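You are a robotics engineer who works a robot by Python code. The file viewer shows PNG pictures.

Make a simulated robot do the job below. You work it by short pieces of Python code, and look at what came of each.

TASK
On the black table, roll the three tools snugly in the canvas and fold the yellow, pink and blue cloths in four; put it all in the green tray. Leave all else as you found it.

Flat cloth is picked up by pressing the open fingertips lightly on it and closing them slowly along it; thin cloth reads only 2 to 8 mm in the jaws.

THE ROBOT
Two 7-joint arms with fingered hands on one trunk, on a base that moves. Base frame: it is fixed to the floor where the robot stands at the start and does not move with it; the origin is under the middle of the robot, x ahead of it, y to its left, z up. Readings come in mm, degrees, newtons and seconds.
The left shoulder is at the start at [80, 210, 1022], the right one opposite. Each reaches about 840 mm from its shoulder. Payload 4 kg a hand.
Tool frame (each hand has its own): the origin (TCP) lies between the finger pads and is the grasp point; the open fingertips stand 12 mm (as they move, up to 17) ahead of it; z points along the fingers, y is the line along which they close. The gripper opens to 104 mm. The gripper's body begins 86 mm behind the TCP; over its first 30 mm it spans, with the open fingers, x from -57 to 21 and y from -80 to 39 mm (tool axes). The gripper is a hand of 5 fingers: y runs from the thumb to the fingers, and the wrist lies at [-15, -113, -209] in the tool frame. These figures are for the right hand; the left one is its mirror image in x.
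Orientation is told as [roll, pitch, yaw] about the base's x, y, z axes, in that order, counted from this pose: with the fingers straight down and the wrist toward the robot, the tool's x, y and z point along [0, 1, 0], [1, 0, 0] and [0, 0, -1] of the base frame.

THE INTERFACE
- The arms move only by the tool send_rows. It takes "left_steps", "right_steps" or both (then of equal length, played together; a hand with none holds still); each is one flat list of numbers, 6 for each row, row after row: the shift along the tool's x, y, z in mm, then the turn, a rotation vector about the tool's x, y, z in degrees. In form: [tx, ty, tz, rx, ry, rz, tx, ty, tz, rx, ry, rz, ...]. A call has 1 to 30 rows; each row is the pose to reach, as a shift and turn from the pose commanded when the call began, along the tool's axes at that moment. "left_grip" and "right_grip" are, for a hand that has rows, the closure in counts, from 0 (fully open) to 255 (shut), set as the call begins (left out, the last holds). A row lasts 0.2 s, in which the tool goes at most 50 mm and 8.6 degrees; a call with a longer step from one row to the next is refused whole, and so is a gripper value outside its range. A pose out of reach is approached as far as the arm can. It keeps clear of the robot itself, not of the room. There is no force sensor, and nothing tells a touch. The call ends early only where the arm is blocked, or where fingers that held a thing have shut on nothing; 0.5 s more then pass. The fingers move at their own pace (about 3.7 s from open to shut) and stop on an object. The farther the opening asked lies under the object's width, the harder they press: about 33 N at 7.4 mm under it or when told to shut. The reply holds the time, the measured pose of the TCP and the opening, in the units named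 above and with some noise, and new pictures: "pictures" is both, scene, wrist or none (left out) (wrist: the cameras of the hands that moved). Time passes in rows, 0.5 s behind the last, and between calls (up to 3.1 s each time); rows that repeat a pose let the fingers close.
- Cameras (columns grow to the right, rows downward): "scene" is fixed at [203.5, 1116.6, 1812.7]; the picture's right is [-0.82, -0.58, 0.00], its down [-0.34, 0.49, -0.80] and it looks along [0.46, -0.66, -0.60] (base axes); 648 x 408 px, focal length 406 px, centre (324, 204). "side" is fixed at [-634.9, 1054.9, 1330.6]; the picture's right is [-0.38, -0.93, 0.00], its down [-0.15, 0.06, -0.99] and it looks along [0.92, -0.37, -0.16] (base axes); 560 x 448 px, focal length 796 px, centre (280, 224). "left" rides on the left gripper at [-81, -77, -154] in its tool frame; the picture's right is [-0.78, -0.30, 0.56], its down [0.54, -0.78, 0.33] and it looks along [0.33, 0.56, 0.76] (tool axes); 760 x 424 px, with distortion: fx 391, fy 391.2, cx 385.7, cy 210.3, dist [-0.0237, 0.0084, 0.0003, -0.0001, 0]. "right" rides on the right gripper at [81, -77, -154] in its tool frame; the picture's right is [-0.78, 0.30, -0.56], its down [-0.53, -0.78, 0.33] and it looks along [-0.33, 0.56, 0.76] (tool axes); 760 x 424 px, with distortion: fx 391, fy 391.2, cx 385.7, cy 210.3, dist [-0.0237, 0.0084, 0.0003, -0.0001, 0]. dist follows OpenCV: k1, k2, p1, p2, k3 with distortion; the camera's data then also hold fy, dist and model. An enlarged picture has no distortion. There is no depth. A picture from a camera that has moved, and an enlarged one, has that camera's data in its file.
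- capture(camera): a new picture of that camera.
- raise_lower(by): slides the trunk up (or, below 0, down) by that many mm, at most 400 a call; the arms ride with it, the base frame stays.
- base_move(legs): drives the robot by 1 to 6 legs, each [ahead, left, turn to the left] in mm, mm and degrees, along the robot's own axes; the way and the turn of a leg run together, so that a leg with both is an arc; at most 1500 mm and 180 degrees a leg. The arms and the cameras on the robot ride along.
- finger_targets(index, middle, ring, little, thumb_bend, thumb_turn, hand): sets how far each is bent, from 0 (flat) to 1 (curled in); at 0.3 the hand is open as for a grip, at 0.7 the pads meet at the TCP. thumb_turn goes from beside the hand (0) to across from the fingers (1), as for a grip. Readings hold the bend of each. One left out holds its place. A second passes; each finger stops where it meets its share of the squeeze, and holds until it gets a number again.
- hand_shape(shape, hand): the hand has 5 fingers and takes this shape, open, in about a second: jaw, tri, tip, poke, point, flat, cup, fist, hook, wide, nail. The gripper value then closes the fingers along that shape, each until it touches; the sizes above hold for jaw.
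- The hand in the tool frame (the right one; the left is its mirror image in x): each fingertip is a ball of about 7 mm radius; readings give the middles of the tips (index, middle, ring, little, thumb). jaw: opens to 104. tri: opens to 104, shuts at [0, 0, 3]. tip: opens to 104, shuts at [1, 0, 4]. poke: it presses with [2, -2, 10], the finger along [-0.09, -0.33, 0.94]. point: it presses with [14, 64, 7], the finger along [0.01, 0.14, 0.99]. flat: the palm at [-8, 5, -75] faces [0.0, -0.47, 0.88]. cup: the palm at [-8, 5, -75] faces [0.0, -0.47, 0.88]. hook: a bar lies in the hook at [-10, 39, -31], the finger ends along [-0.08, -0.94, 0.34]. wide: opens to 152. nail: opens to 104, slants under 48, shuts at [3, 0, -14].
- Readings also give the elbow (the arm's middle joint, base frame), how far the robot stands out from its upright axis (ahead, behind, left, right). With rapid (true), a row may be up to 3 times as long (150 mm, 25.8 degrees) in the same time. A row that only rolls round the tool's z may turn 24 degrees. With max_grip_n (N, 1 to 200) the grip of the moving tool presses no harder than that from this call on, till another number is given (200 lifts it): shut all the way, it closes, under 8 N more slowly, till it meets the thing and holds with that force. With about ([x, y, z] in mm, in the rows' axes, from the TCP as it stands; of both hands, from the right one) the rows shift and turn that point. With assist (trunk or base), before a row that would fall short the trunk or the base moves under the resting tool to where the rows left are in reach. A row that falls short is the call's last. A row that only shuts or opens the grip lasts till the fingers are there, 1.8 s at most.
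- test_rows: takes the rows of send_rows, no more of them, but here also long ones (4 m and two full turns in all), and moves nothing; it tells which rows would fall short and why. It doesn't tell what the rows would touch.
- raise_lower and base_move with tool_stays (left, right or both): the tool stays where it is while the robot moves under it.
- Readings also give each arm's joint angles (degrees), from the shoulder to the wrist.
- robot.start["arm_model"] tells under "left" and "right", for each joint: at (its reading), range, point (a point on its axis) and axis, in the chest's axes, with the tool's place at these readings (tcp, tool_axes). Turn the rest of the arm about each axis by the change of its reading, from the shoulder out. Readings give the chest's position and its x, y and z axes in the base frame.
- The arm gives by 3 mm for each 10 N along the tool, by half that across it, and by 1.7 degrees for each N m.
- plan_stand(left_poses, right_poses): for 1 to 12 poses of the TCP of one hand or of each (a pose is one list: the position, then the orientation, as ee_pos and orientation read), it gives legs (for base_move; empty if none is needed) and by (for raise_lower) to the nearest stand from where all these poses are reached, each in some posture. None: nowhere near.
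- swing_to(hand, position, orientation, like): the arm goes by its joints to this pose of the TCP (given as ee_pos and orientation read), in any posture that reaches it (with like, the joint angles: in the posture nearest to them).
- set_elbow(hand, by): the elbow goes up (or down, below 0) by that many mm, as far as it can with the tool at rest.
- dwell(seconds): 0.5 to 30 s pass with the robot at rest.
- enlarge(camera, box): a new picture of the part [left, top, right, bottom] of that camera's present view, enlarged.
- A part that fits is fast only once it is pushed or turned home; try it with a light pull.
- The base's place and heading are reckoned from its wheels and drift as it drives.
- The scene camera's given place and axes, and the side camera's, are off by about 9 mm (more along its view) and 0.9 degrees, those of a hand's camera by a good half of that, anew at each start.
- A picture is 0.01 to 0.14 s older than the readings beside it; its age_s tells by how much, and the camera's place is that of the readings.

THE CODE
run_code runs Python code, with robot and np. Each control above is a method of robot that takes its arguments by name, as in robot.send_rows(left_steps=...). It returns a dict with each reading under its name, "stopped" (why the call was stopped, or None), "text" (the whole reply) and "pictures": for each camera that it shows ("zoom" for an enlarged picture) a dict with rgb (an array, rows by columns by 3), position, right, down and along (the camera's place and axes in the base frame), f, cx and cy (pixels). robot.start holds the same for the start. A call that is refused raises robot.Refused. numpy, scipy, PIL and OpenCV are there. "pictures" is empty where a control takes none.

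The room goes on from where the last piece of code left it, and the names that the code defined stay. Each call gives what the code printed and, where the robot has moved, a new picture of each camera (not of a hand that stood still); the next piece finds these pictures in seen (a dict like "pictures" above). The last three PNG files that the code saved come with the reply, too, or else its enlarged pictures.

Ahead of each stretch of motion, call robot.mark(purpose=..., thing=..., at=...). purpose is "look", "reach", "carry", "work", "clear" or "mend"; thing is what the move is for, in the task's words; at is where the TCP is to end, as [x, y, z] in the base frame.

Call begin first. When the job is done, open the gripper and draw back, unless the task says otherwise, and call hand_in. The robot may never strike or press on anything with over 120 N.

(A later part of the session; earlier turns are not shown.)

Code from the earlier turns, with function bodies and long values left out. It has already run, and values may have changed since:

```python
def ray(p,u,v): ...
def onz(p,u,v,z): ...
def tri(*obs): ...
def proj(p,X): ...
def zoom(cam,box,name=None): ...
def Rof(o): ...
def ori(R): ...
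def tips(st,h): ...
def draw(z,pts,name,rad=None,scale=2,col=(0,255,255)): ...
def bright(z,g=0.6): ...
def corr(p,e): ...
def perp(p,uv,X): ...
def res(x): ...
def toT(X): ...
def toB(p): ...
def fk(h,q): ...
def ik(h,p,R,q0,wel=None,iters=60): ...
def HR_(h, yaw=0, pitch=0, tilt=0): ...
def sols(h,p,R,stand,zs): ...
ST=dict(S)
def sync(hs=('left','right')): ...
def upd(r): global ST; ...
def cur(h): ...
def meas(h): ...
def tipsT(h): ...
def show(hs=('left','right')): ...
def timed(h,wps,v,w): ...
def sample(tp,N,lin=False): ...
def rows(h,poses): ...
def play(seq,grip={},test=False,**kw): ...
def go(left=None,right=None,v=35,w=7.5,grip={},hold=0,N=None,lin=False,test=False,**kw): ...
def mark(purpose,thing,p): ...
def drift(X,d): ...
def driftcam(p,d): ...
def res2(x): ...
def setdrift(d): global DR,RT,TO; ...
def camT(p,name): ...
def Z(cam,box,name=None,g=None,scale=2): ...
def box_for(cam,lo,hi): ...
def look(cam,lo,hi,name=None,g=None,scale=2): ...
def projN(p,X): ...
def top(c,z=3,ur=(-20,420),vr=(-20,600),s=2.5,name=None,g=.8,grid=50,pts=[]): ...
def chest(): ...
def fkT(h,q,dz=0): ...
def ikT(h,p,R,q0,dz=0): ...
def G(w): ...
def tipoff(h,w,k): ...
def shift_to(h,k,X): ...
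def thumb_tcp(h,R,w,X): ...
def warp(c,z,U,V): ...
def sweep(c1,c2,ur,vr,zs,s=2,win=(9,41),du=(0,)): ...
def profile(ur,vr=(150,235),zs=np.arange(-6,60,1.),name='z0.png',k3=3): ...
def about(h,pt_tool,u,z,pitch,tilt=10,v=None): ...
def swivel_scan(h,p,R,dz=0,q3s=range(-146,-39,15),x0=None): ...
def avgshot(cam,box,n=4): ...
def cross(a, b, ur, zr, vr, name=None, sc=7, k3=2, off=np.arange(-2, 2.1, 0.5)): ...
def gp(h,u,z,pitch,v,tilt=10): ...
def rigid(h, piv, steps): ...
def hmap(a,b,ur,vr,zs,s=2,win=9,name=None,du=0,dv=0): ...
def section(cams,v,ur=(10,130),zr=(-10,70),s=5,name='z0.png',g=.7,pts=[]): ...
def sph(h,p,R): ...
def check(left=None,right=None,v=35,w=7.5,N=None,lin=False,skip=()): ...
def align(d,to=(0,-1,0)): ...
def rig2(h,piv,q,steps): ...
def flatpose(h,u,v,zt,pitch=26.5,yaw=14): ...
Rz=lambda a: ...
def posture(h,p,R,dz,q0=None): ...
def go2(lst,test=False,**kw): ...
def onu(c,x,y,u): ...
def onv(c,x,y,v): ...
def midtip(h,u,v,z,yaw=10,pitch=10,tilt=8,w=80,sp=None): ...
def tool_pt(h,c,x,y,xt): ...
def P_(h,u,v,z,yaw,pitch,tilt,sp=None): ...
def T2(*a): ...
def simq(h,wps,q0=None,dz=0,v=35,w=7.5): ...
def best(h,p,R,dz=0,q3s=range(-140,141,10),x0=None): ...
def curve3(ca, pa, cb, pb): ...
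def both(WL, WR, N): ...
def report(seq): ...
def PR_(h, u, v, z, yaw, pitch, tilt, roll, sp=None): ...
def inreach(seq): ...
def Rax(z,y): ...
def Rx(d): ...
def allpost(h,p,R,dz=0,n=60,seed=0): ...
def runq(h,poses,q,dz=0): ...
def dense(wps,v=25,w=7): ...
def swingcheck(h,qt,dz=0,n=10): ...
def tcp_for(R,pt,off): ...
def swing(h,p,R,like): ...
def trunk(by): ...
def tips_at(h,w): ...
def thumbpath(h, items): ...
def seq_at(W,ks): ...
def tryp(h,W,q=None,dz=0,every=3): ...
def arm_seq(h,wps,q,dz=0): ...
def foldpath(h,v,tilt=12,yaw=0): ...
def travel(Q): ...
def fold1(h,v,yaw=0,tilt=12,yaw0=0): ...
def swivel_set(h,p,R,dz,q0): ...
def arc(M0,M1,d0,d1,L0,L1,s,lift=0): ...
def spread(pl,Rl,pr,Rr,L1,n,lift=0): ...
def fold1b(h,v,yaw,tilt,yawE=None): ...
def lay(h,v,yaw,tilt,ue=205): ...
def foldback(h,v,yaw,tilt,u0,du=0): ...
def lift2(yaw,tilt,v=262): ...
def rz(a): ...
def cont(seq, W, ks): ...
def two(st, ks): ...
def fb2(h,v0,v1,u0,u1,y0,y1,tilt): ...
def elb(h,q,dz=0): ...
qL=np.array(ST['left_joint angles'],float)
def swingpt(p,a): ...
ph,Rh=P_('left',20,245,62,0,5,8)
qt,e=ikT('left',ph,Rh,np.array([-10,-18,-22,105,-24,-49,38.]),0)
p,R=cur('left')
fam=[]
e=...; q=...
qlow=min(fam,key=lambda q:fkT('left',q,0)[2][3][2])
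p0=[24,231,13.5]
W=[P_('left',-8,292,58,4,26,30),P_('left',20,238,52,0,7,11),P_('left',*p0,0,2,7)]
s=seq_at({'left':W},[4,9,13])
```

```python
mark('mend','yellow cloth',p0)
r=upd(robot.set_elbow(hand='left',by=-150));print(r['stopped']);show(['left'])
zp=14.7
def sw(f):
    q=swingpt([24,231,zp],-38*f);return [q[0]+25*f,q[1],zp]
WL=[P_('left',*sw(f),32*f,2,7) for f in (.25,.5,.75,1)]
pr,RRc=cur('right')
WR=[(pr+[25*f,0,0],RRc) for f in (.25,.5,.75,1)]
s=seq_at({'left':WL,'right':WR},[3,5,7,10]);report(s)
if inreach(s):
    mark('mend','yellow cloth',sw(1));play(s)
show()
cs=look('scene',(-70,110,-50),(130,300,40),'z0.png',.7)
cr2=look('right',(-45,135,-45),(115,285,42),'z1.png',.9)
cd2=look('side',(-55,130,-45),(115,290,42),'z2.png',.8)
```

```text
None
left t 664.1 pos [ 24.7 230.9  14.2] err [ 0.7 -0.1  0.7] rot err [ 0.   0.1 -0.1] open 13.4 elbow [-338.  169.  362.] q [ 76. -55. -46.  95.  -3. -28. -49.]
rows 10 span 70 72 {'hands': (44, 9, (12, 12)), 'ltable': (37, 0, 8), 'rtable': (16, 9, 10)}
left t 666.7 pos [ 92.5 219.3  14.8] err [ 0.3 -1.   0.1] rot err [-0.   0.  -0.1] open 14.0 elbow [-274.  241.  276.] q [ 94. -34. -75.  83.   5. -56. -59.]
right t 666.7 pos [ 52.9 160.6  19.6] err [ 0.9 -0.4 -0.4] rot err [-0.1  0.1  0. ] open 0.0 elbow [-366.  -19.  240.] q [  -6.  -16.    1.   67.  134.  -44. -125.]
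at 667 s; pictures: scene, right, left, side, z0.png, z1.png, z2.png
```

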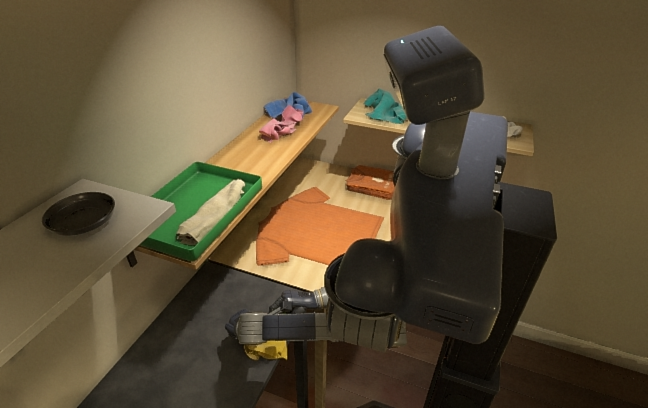

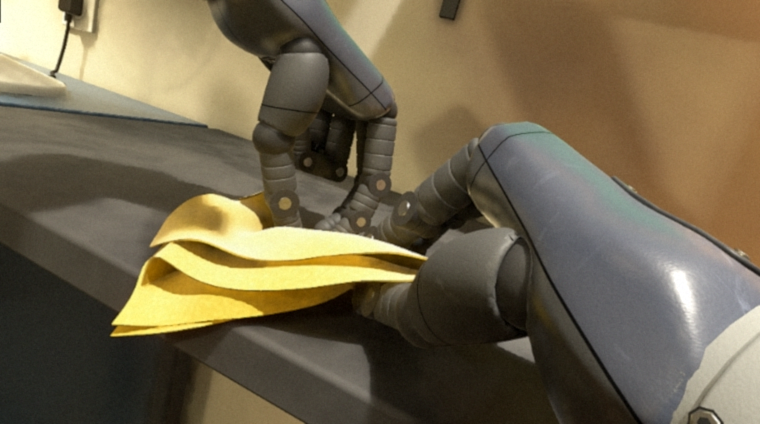

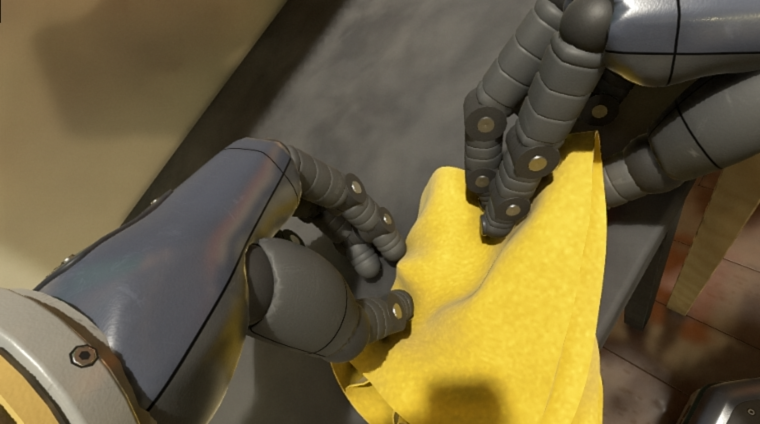

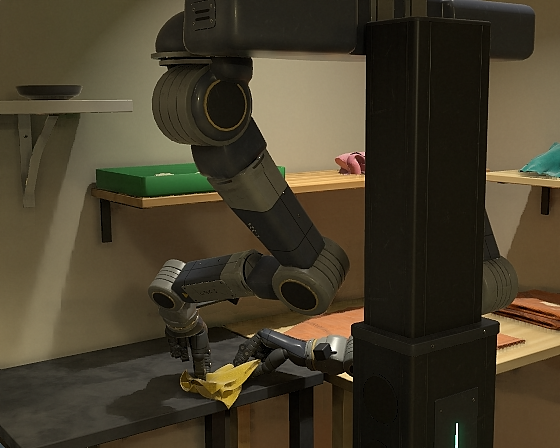

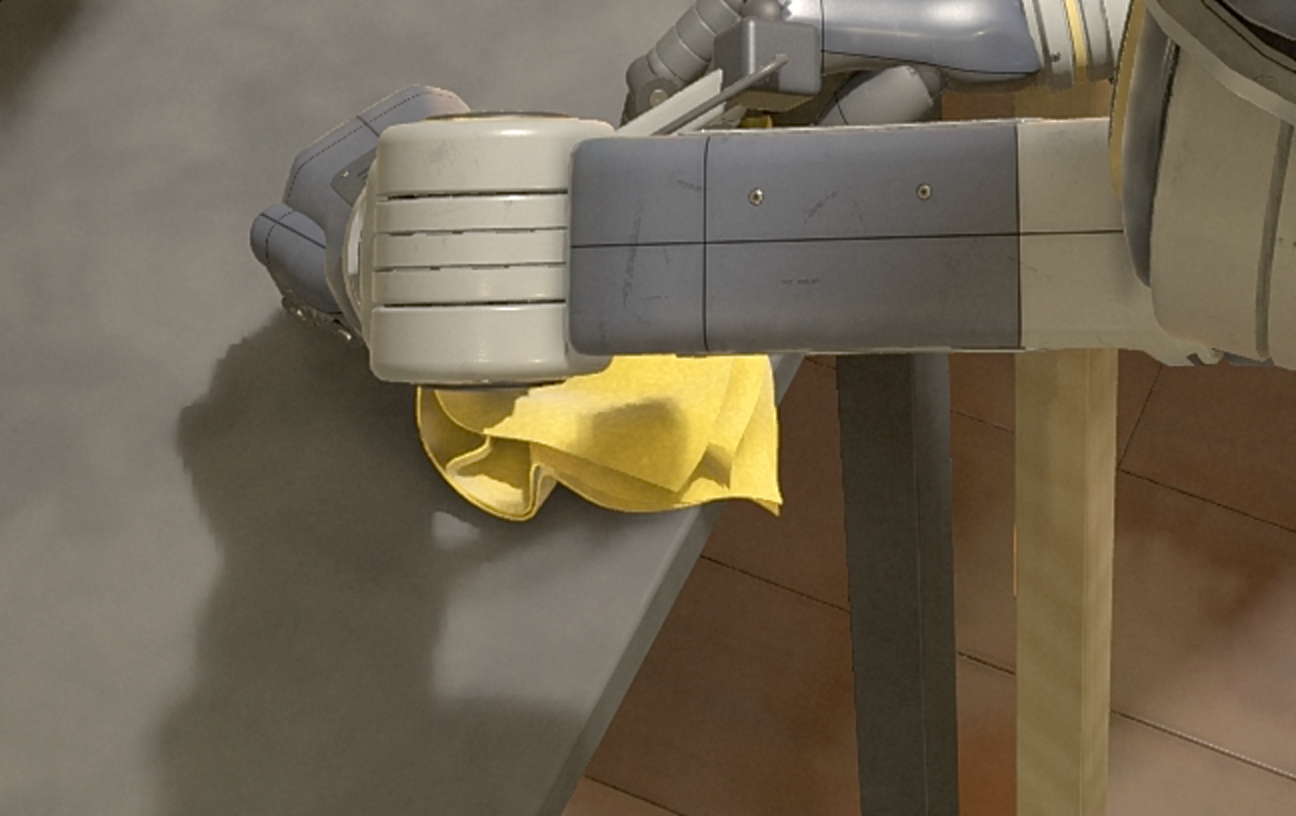

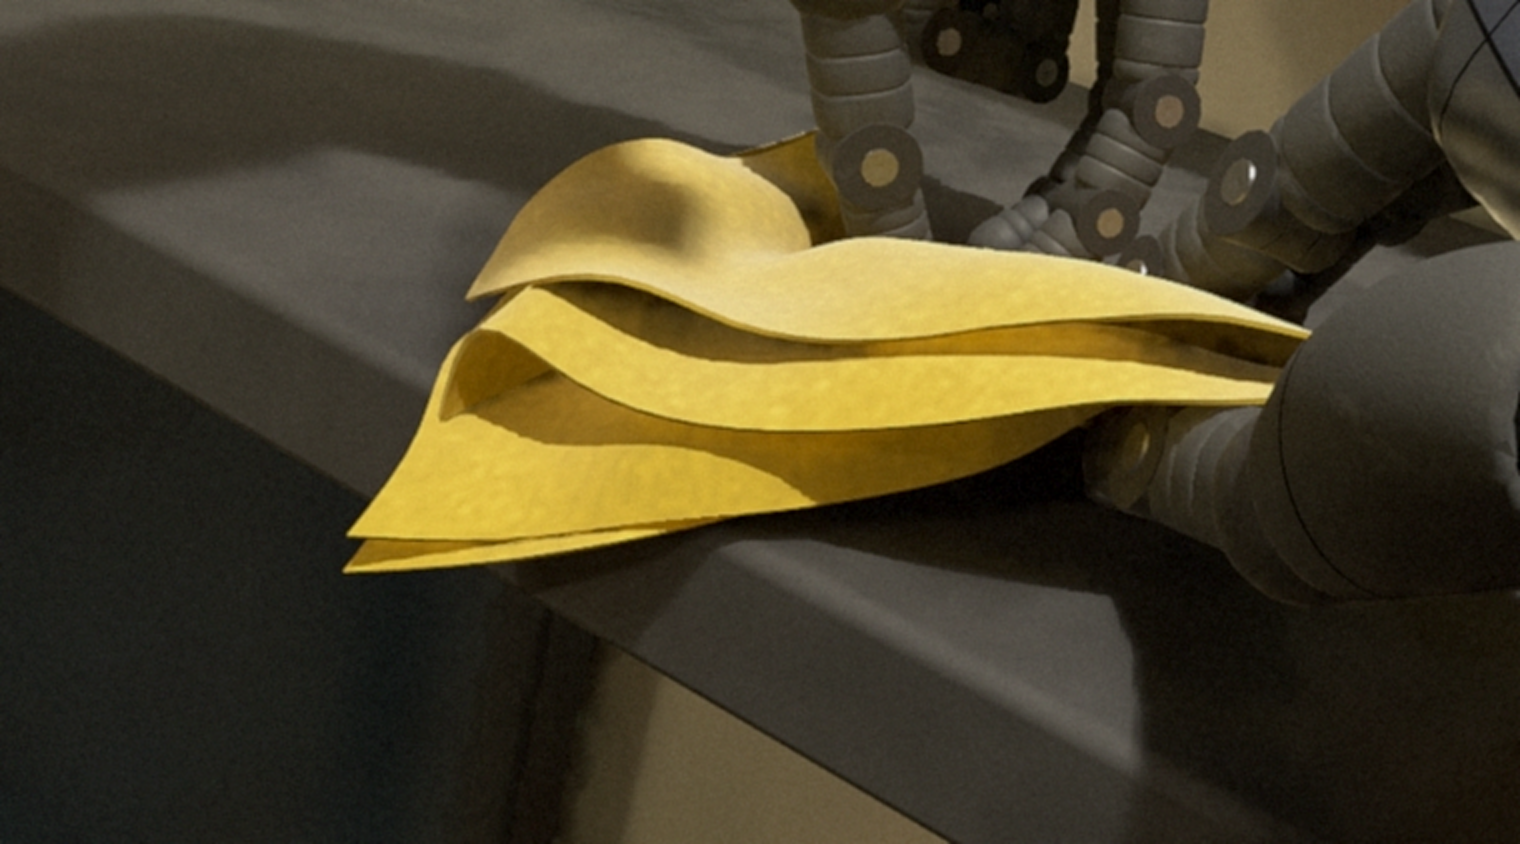

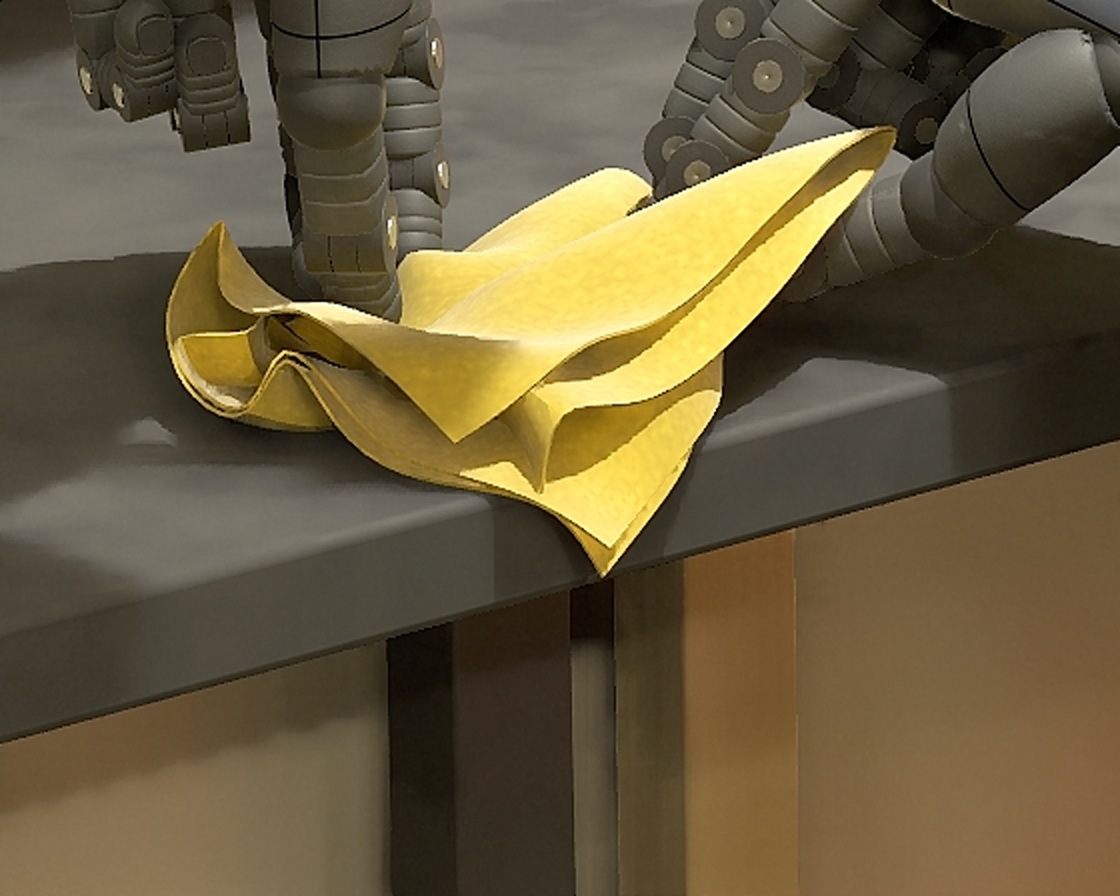

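```python
pl=cur('left')[0]
W=[P_('left',pl[0],pl[1]+2,50,32,4,9),P_('left',55,300,95,20,16,26),P_('left',10,345,90,8,26,36)]
s=seq_at({'left':W},[2,6,10])
if inreach(s):
    mark('clear','yellow cloth',W[-1][0]);play(s,{'left':G(44)})
show()
cs=look('scene',(-50,110,-30),(140,300,40),'z0.png',.7)
cl2=look('left',(-45,135,-25),(125,285,42),'z1.png',.9)
cd2=look('side',(-55,130,-45),(115,290,42),'z2.png',.8)
```

```text
left t 669.2 pos [ 10.2 345.5  90.5] err [0.2 0.5 0.5] rot err [-0.  -0.3 -0.1] open 45.0 elbow [-283.  251.  270.] q [ 87. -29. -26.  96.  57. -91. -78.]
right t 669.2 pos [ 52.7 160.9  19.7] err [ 0.7 -0.1 -0.3] rot err [-0.1  0.1  0. ] open 0.0 elbow [-366.  -19.  240.] q [  -6.  -16.    1.   67.  134.  -44. -125.]
at 669 s; pictures: scene, left, side, z0.png, z1.png, z2.png
```

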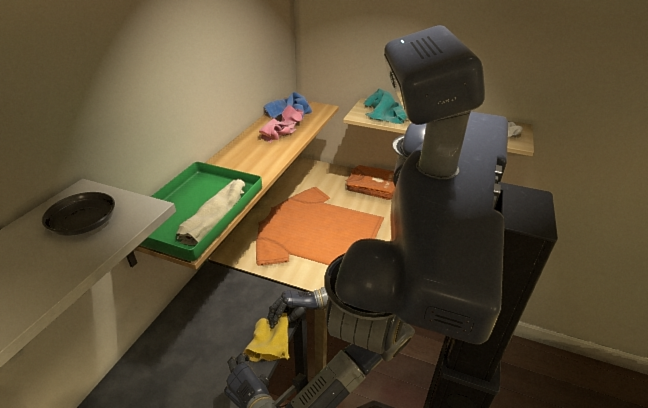

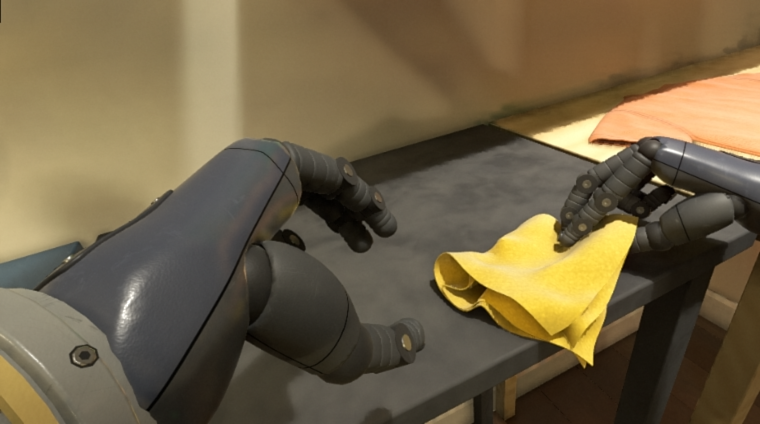

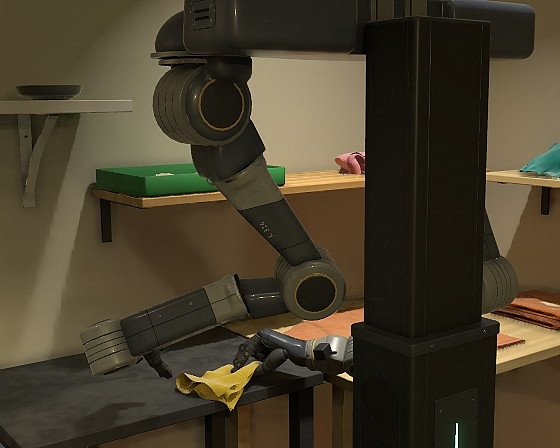

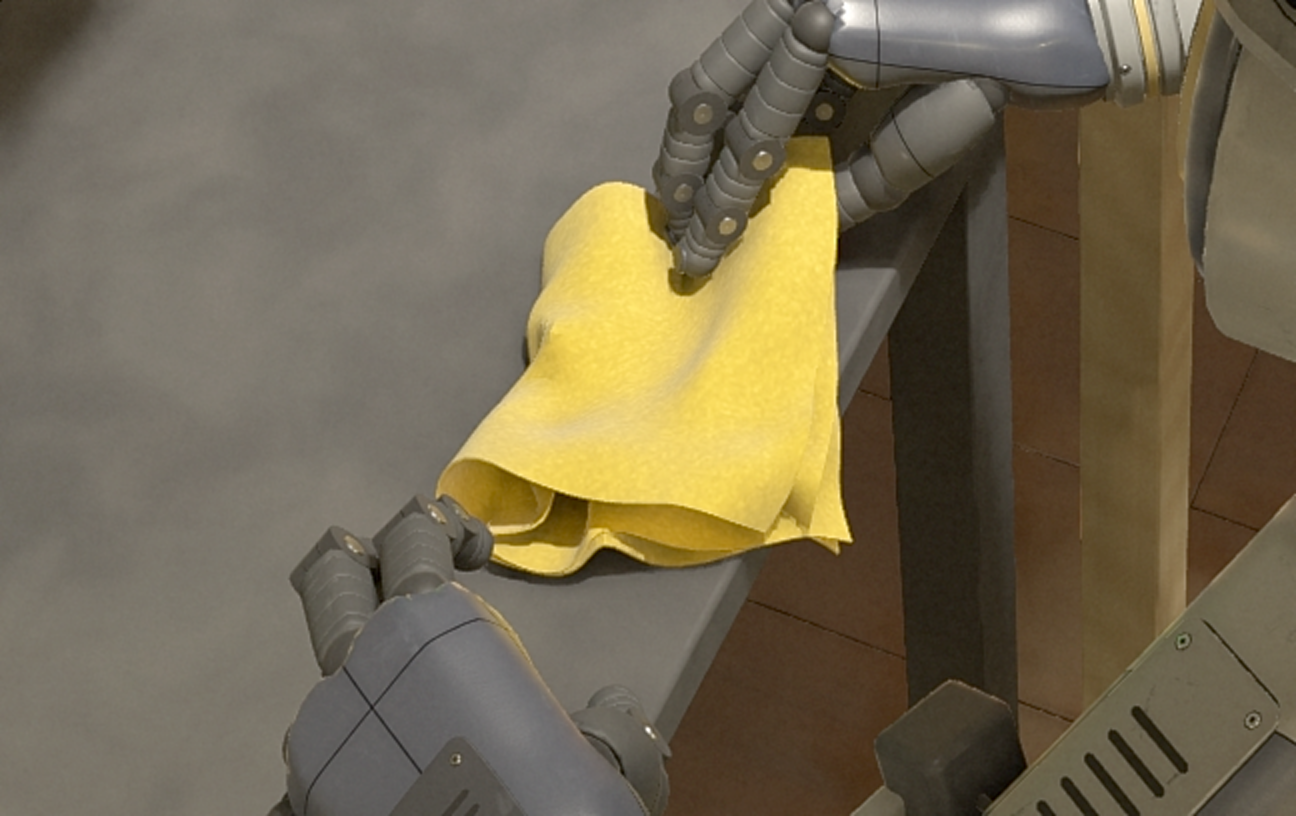

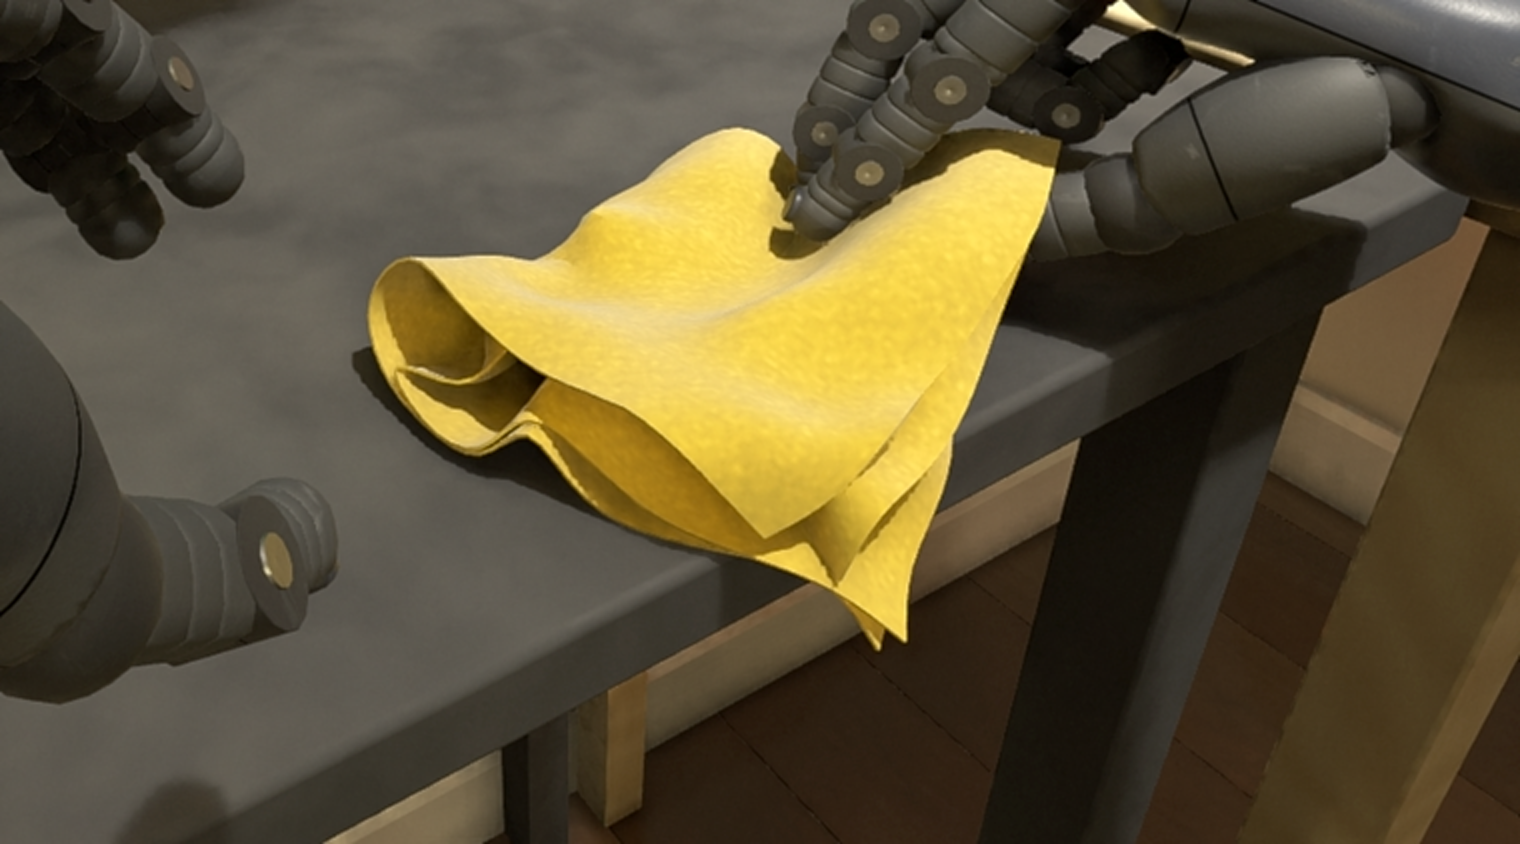

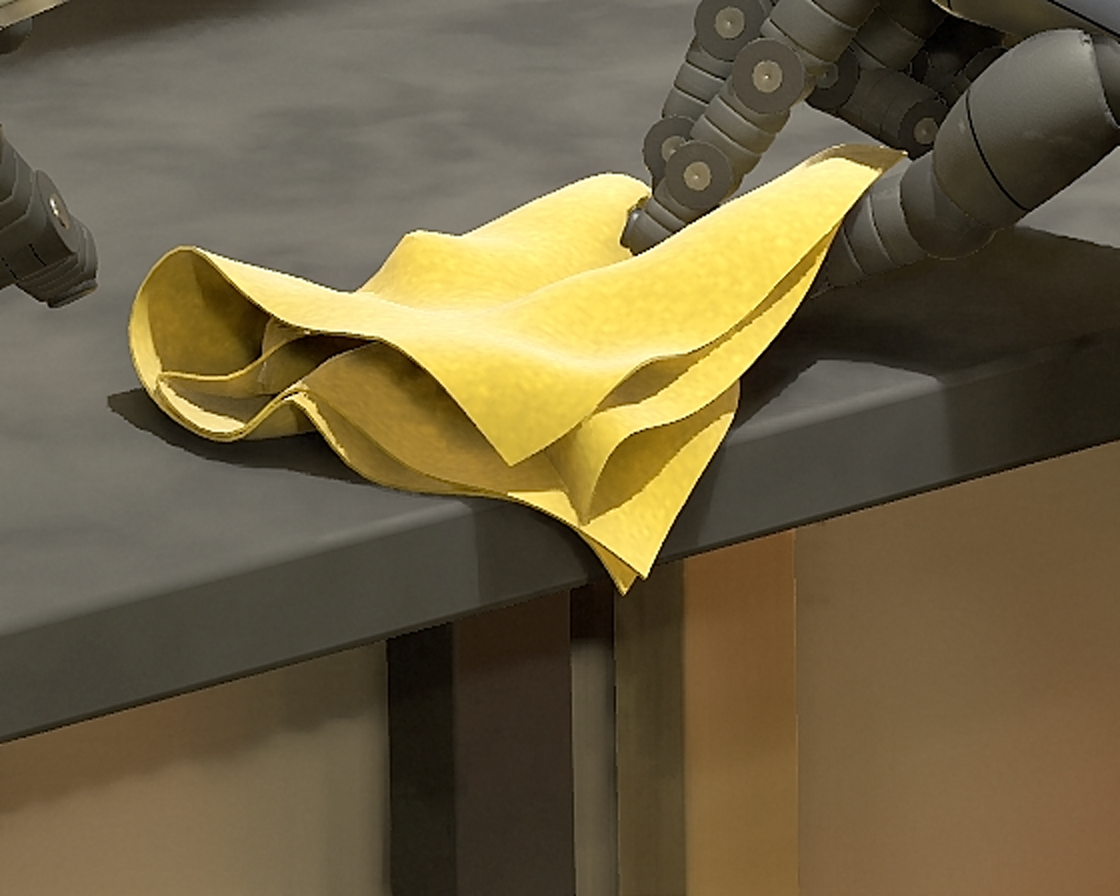

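```python
qR=np.array(ST['right_joint angles'],float)
for name,W in {
 'a':[(50,160,70,14,32,32),(40,160,140,14,18,22),(30,160,190,12,12,0)],
 'b':[(50,160,70,20,30,34),(40,160,140,20,14,24),(30,160,190,12,12,0)],
 'c':[(50,170,70,10,28,38),(45,175,140,10,12,28),(40,175,190,10,12,0)],
 'd':[(60,160,70,4,28,34),(60,160,140,4,12,24),(55,160,190,8,12,-5)],
 'e':[(60,140,70,22,30,30),(60,130,140,22,14,16),(55,130,190,15,12,-10)],
 'f':[(70,140,70,12,26,30),(80,130,140,12,12,16),(80,130,190,12,10,-15)]}.items():
    Wp=[P_('right',*x) for x in W]
    m,q2,Q=arm_seq('right',[cur('right')]+Wp,qR);Q=np.array(Q);print(name,m,q2,elb('right',q2),'q6 max',Q[:,5].max().round(),inreach(seq_at({'right':Wp},[4,8,12])))
```

```text
a (22, np.float64(0.0), 174, 29) [ -8. -13. -28. 125. -23. -67.  20.] [-346.  -30.  234.] q6 max -25.0 True
b (22, np.float64(0.0), 190, 21) [-25. -11. -12. 125. -23. -69.  24.] [-330.  -45.  232.] q6 max -39.0 True
c (25, np.float64(0.0), 188, 33) [-19.  -7. -22. 121. -26. -71.  28.] [-313.  -33.  227.] q6 max -26.0 True
d (26, np.float64(0.1), 155, 41) [  0.  -5. -40. 119. -31. -74.  27.] [-305.  -21.  225.] q6 max -16.0 True
e (24, np.float64(0.0), 190, 21) [-28.  -8.  -7. 123. -25. -70.  16.] [-316.  -39.  228.] q6 max -40.0 True
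f (28, np.float64(0.0), 190, 30) [-25.  -0. -12. 116. -31. -77.  18.] [-279.  -20.  223.] q6 max -28.0 True
at 669 s; pictures: scene, side
```

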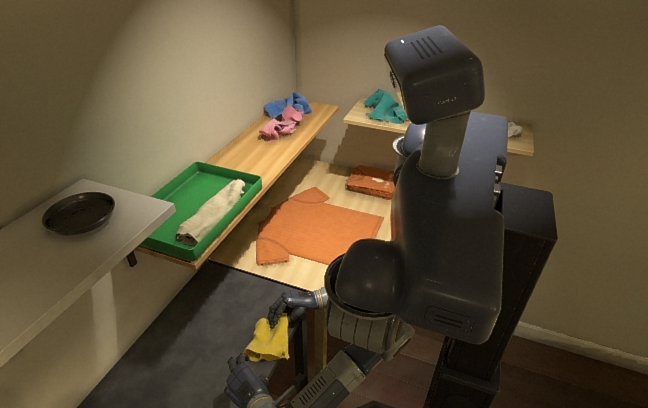

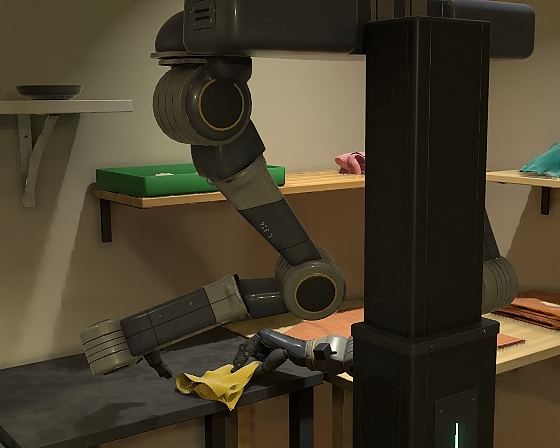

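```python
qL=np.array(ST['left_joint angles'],float)
WR=[P_('right',*x) for x in [(60,140,72,22,30,30),(58,130,140,20,14,16),(55,130,190,8,8,-12)]]
best=None
for yaw in (-15,-5,5):
    WL=[P_('left',10,340,105,yaw*.3+5,24,48),P_('left',15,325,125,yaw*.7,20,60),P_('left',20,305,135,yaw,16,72)]
    m,q2,Q=arm_seq('left',[cur('left')]+WL,qL);print(yaw,m,q2,elb('left',q2))
WL=[P_('left',10,340,105,0,24,48),P_('left',15,325,125,-7,20,60),P_('left',20,305,135,-10,16,72)]
s=seq_at({'left':WL,'right':WR},[4,8,13]);report(s)
if inreach(s):
    mark('mend','yellow cloth',WR[-1][0]);play(s)
show()
cs=look('scene',(-10,70,50),(120,260,250),'z0.png',.7)
cl2=look('left',(0,80,50),(100,240,240),'z1.png',.9)
cd2=look('side',(-10,60,40),(110,260,250),'z2.png',.8)
cr2=look('right',(10,100,50),(100,240,220),None,.8)
```

```text
-15 (13, np.float64(0.0), 191, 5) [ 94. -35. -25.  91.  65. -96. -55.] [-261.  225.  288.]
-5 (14, np.float64(0.0), 190, 5) [ 93. -27. -33.  87.  66. -98. -50.] [-269.  260.  263.]
5 (15, np.float64(0.0), 189, 6) [ 91. -18. -42.  82.  69. -99. -46.] [-278.  305.  242.]
rows 13 span 187 209 {'rtable': (29, 0, 10)}
left t 672.3 pos [ 20.5 305.2 134.5] err [ 0.5  0.2 -0.5] rot err [0.3 0.1 0.1] open 45.0 elbow [-290.  253.  269.] q [ 84. -29. -26.  90.  70. -93. -51.]
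right t 672.3 pos [ 55.5 129.9 190.1] err [ 0.5 -0.1  0.1] rot err [-0.1 -0.1 -0. ] open 0.0 elbow [-286.  -27.  223.] q [-38.  -2.  -2. 120. -32. -82.  23.]
at 673 s; pictures: scene, right, left, side, z0.png, z1.png, z2.png
```

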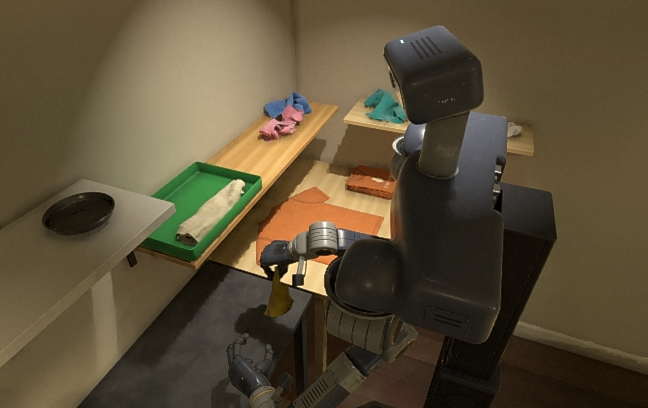

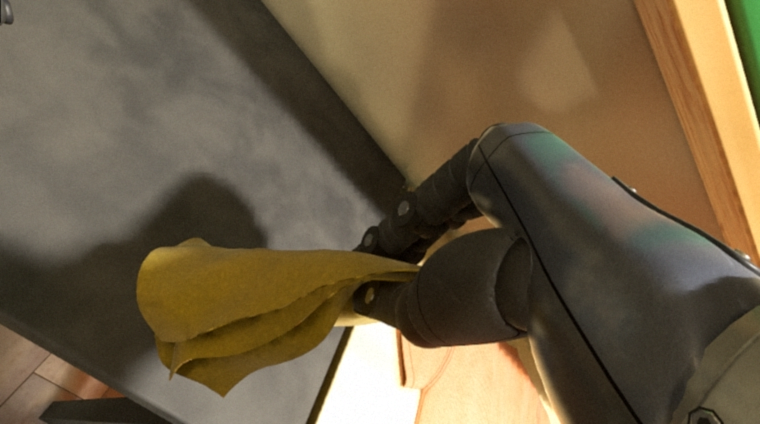

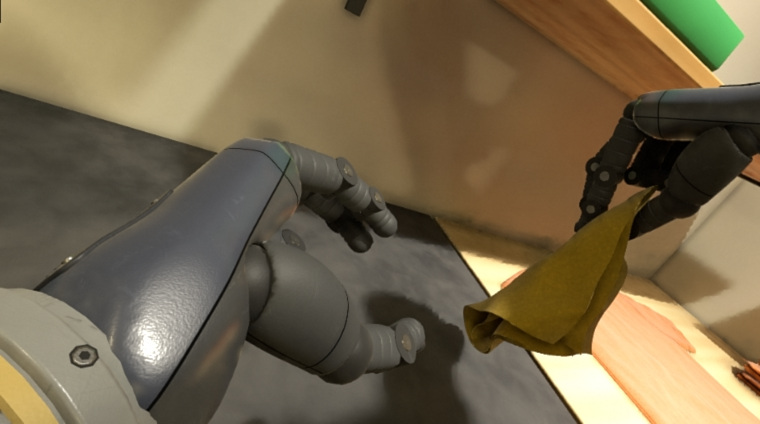

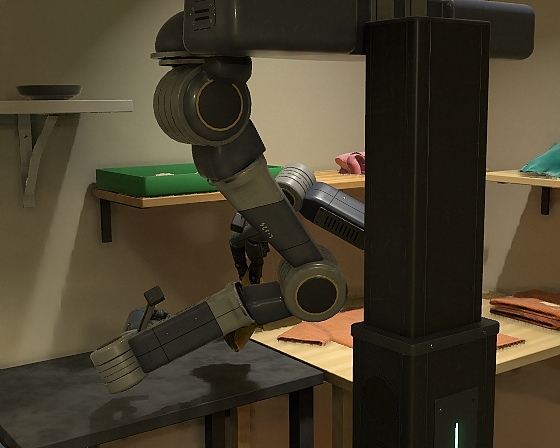

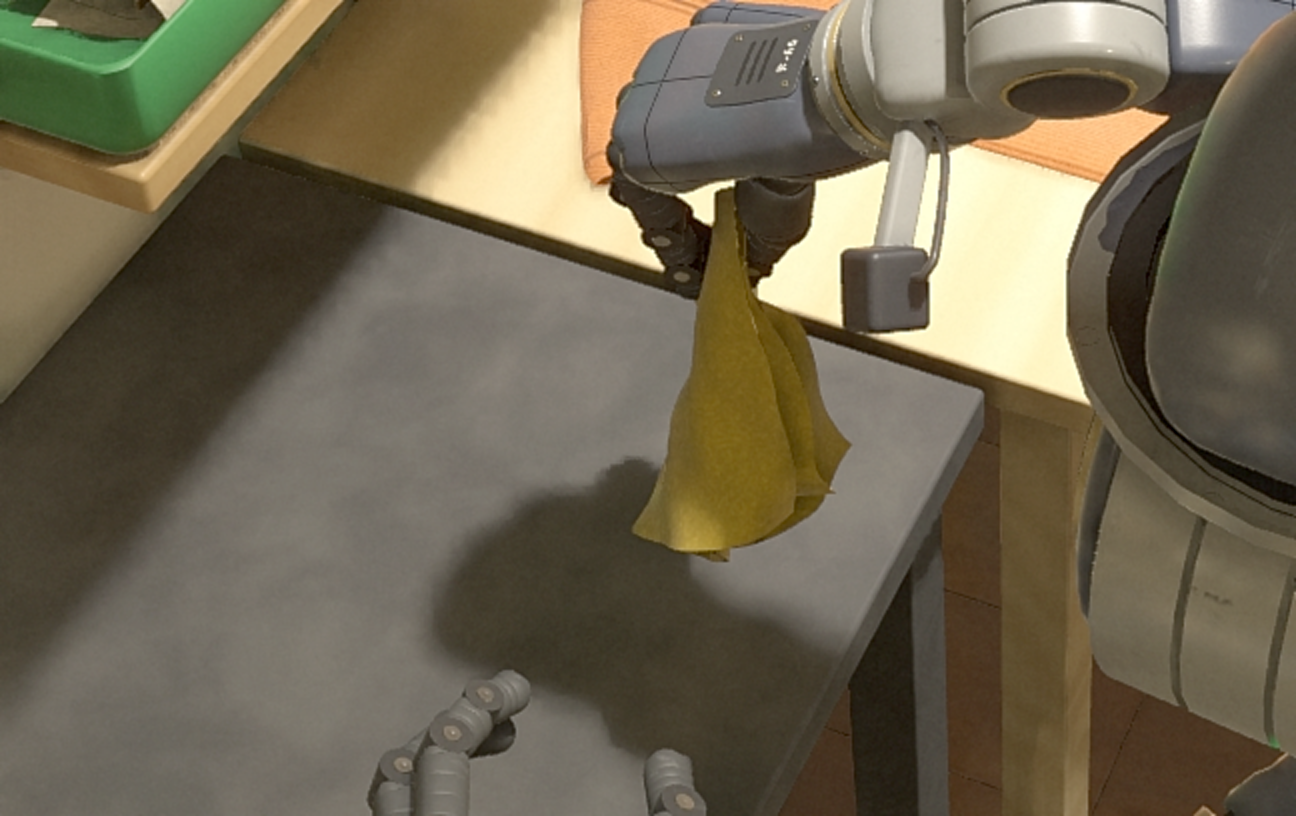

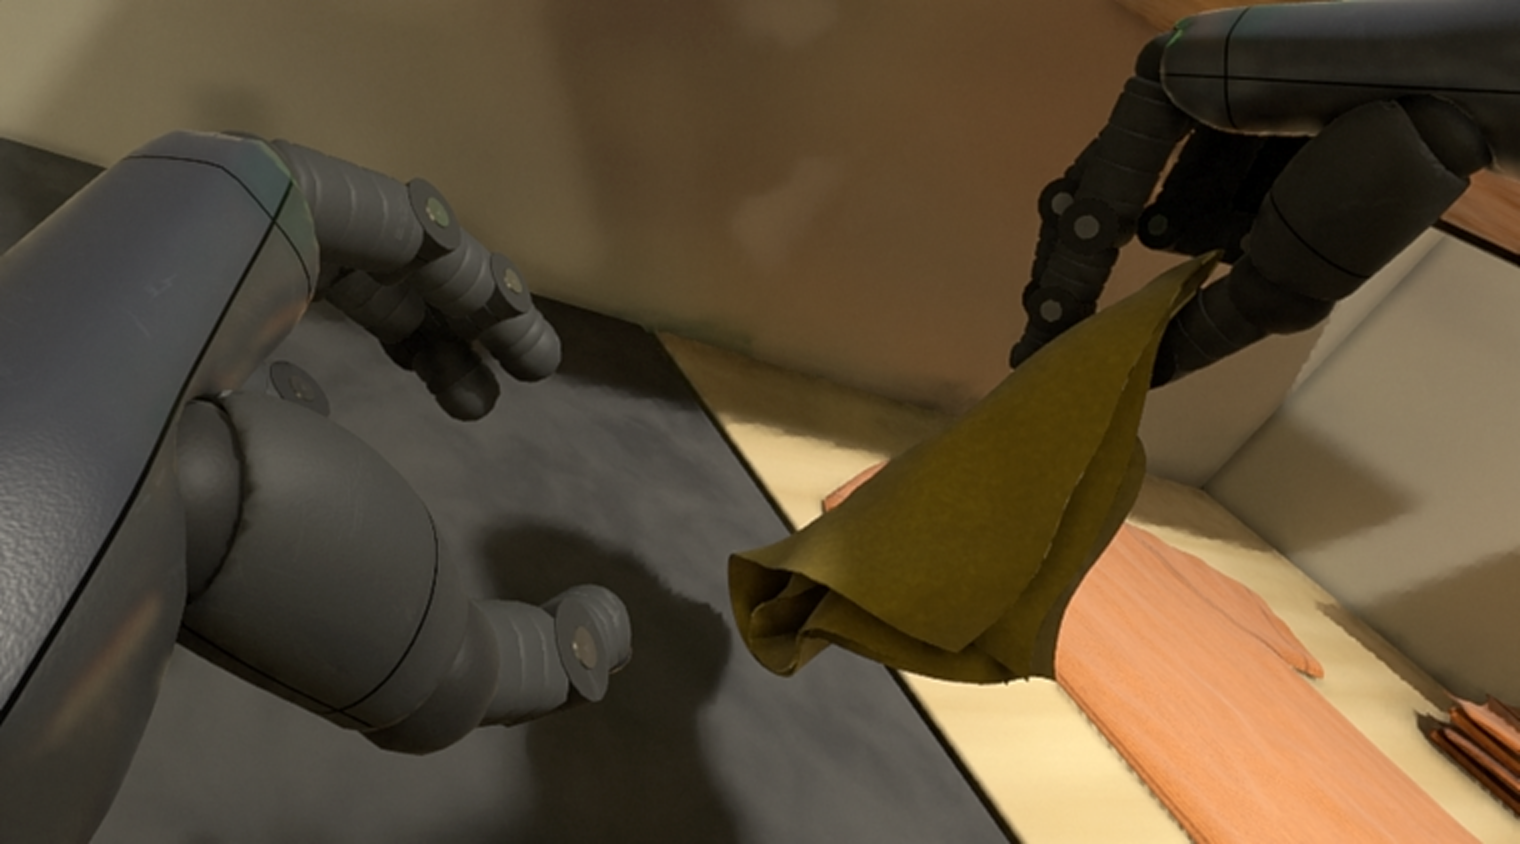

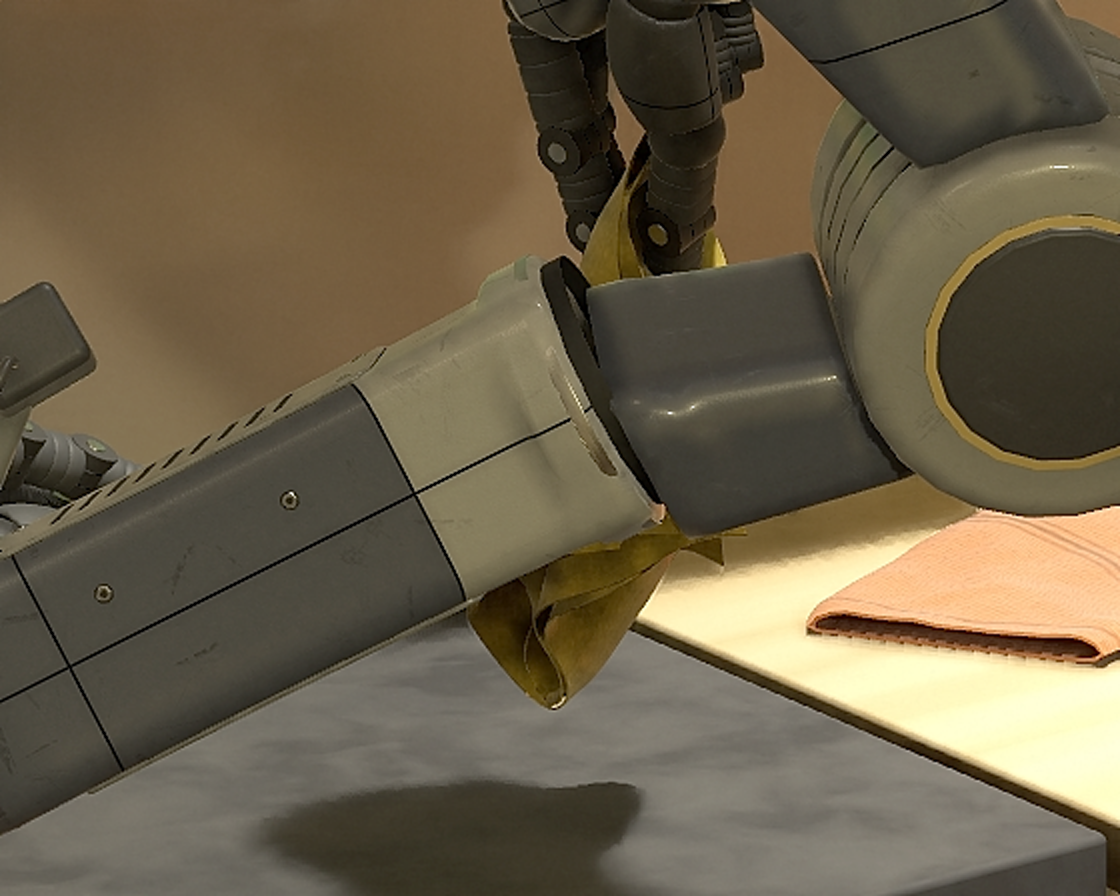

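```python
cr2=look('right',(0,110,70),(70,200,200),'z0.png',.7)
cl2=look('left',(0,110,70),(70,200,200),'z1.png',.7)
cs2=look('scene',(-10,100,70),(80,200,210),'z2.png',.6)
```

```text
at 673 s; pictures: z0.png, z1.png, z2.png
```

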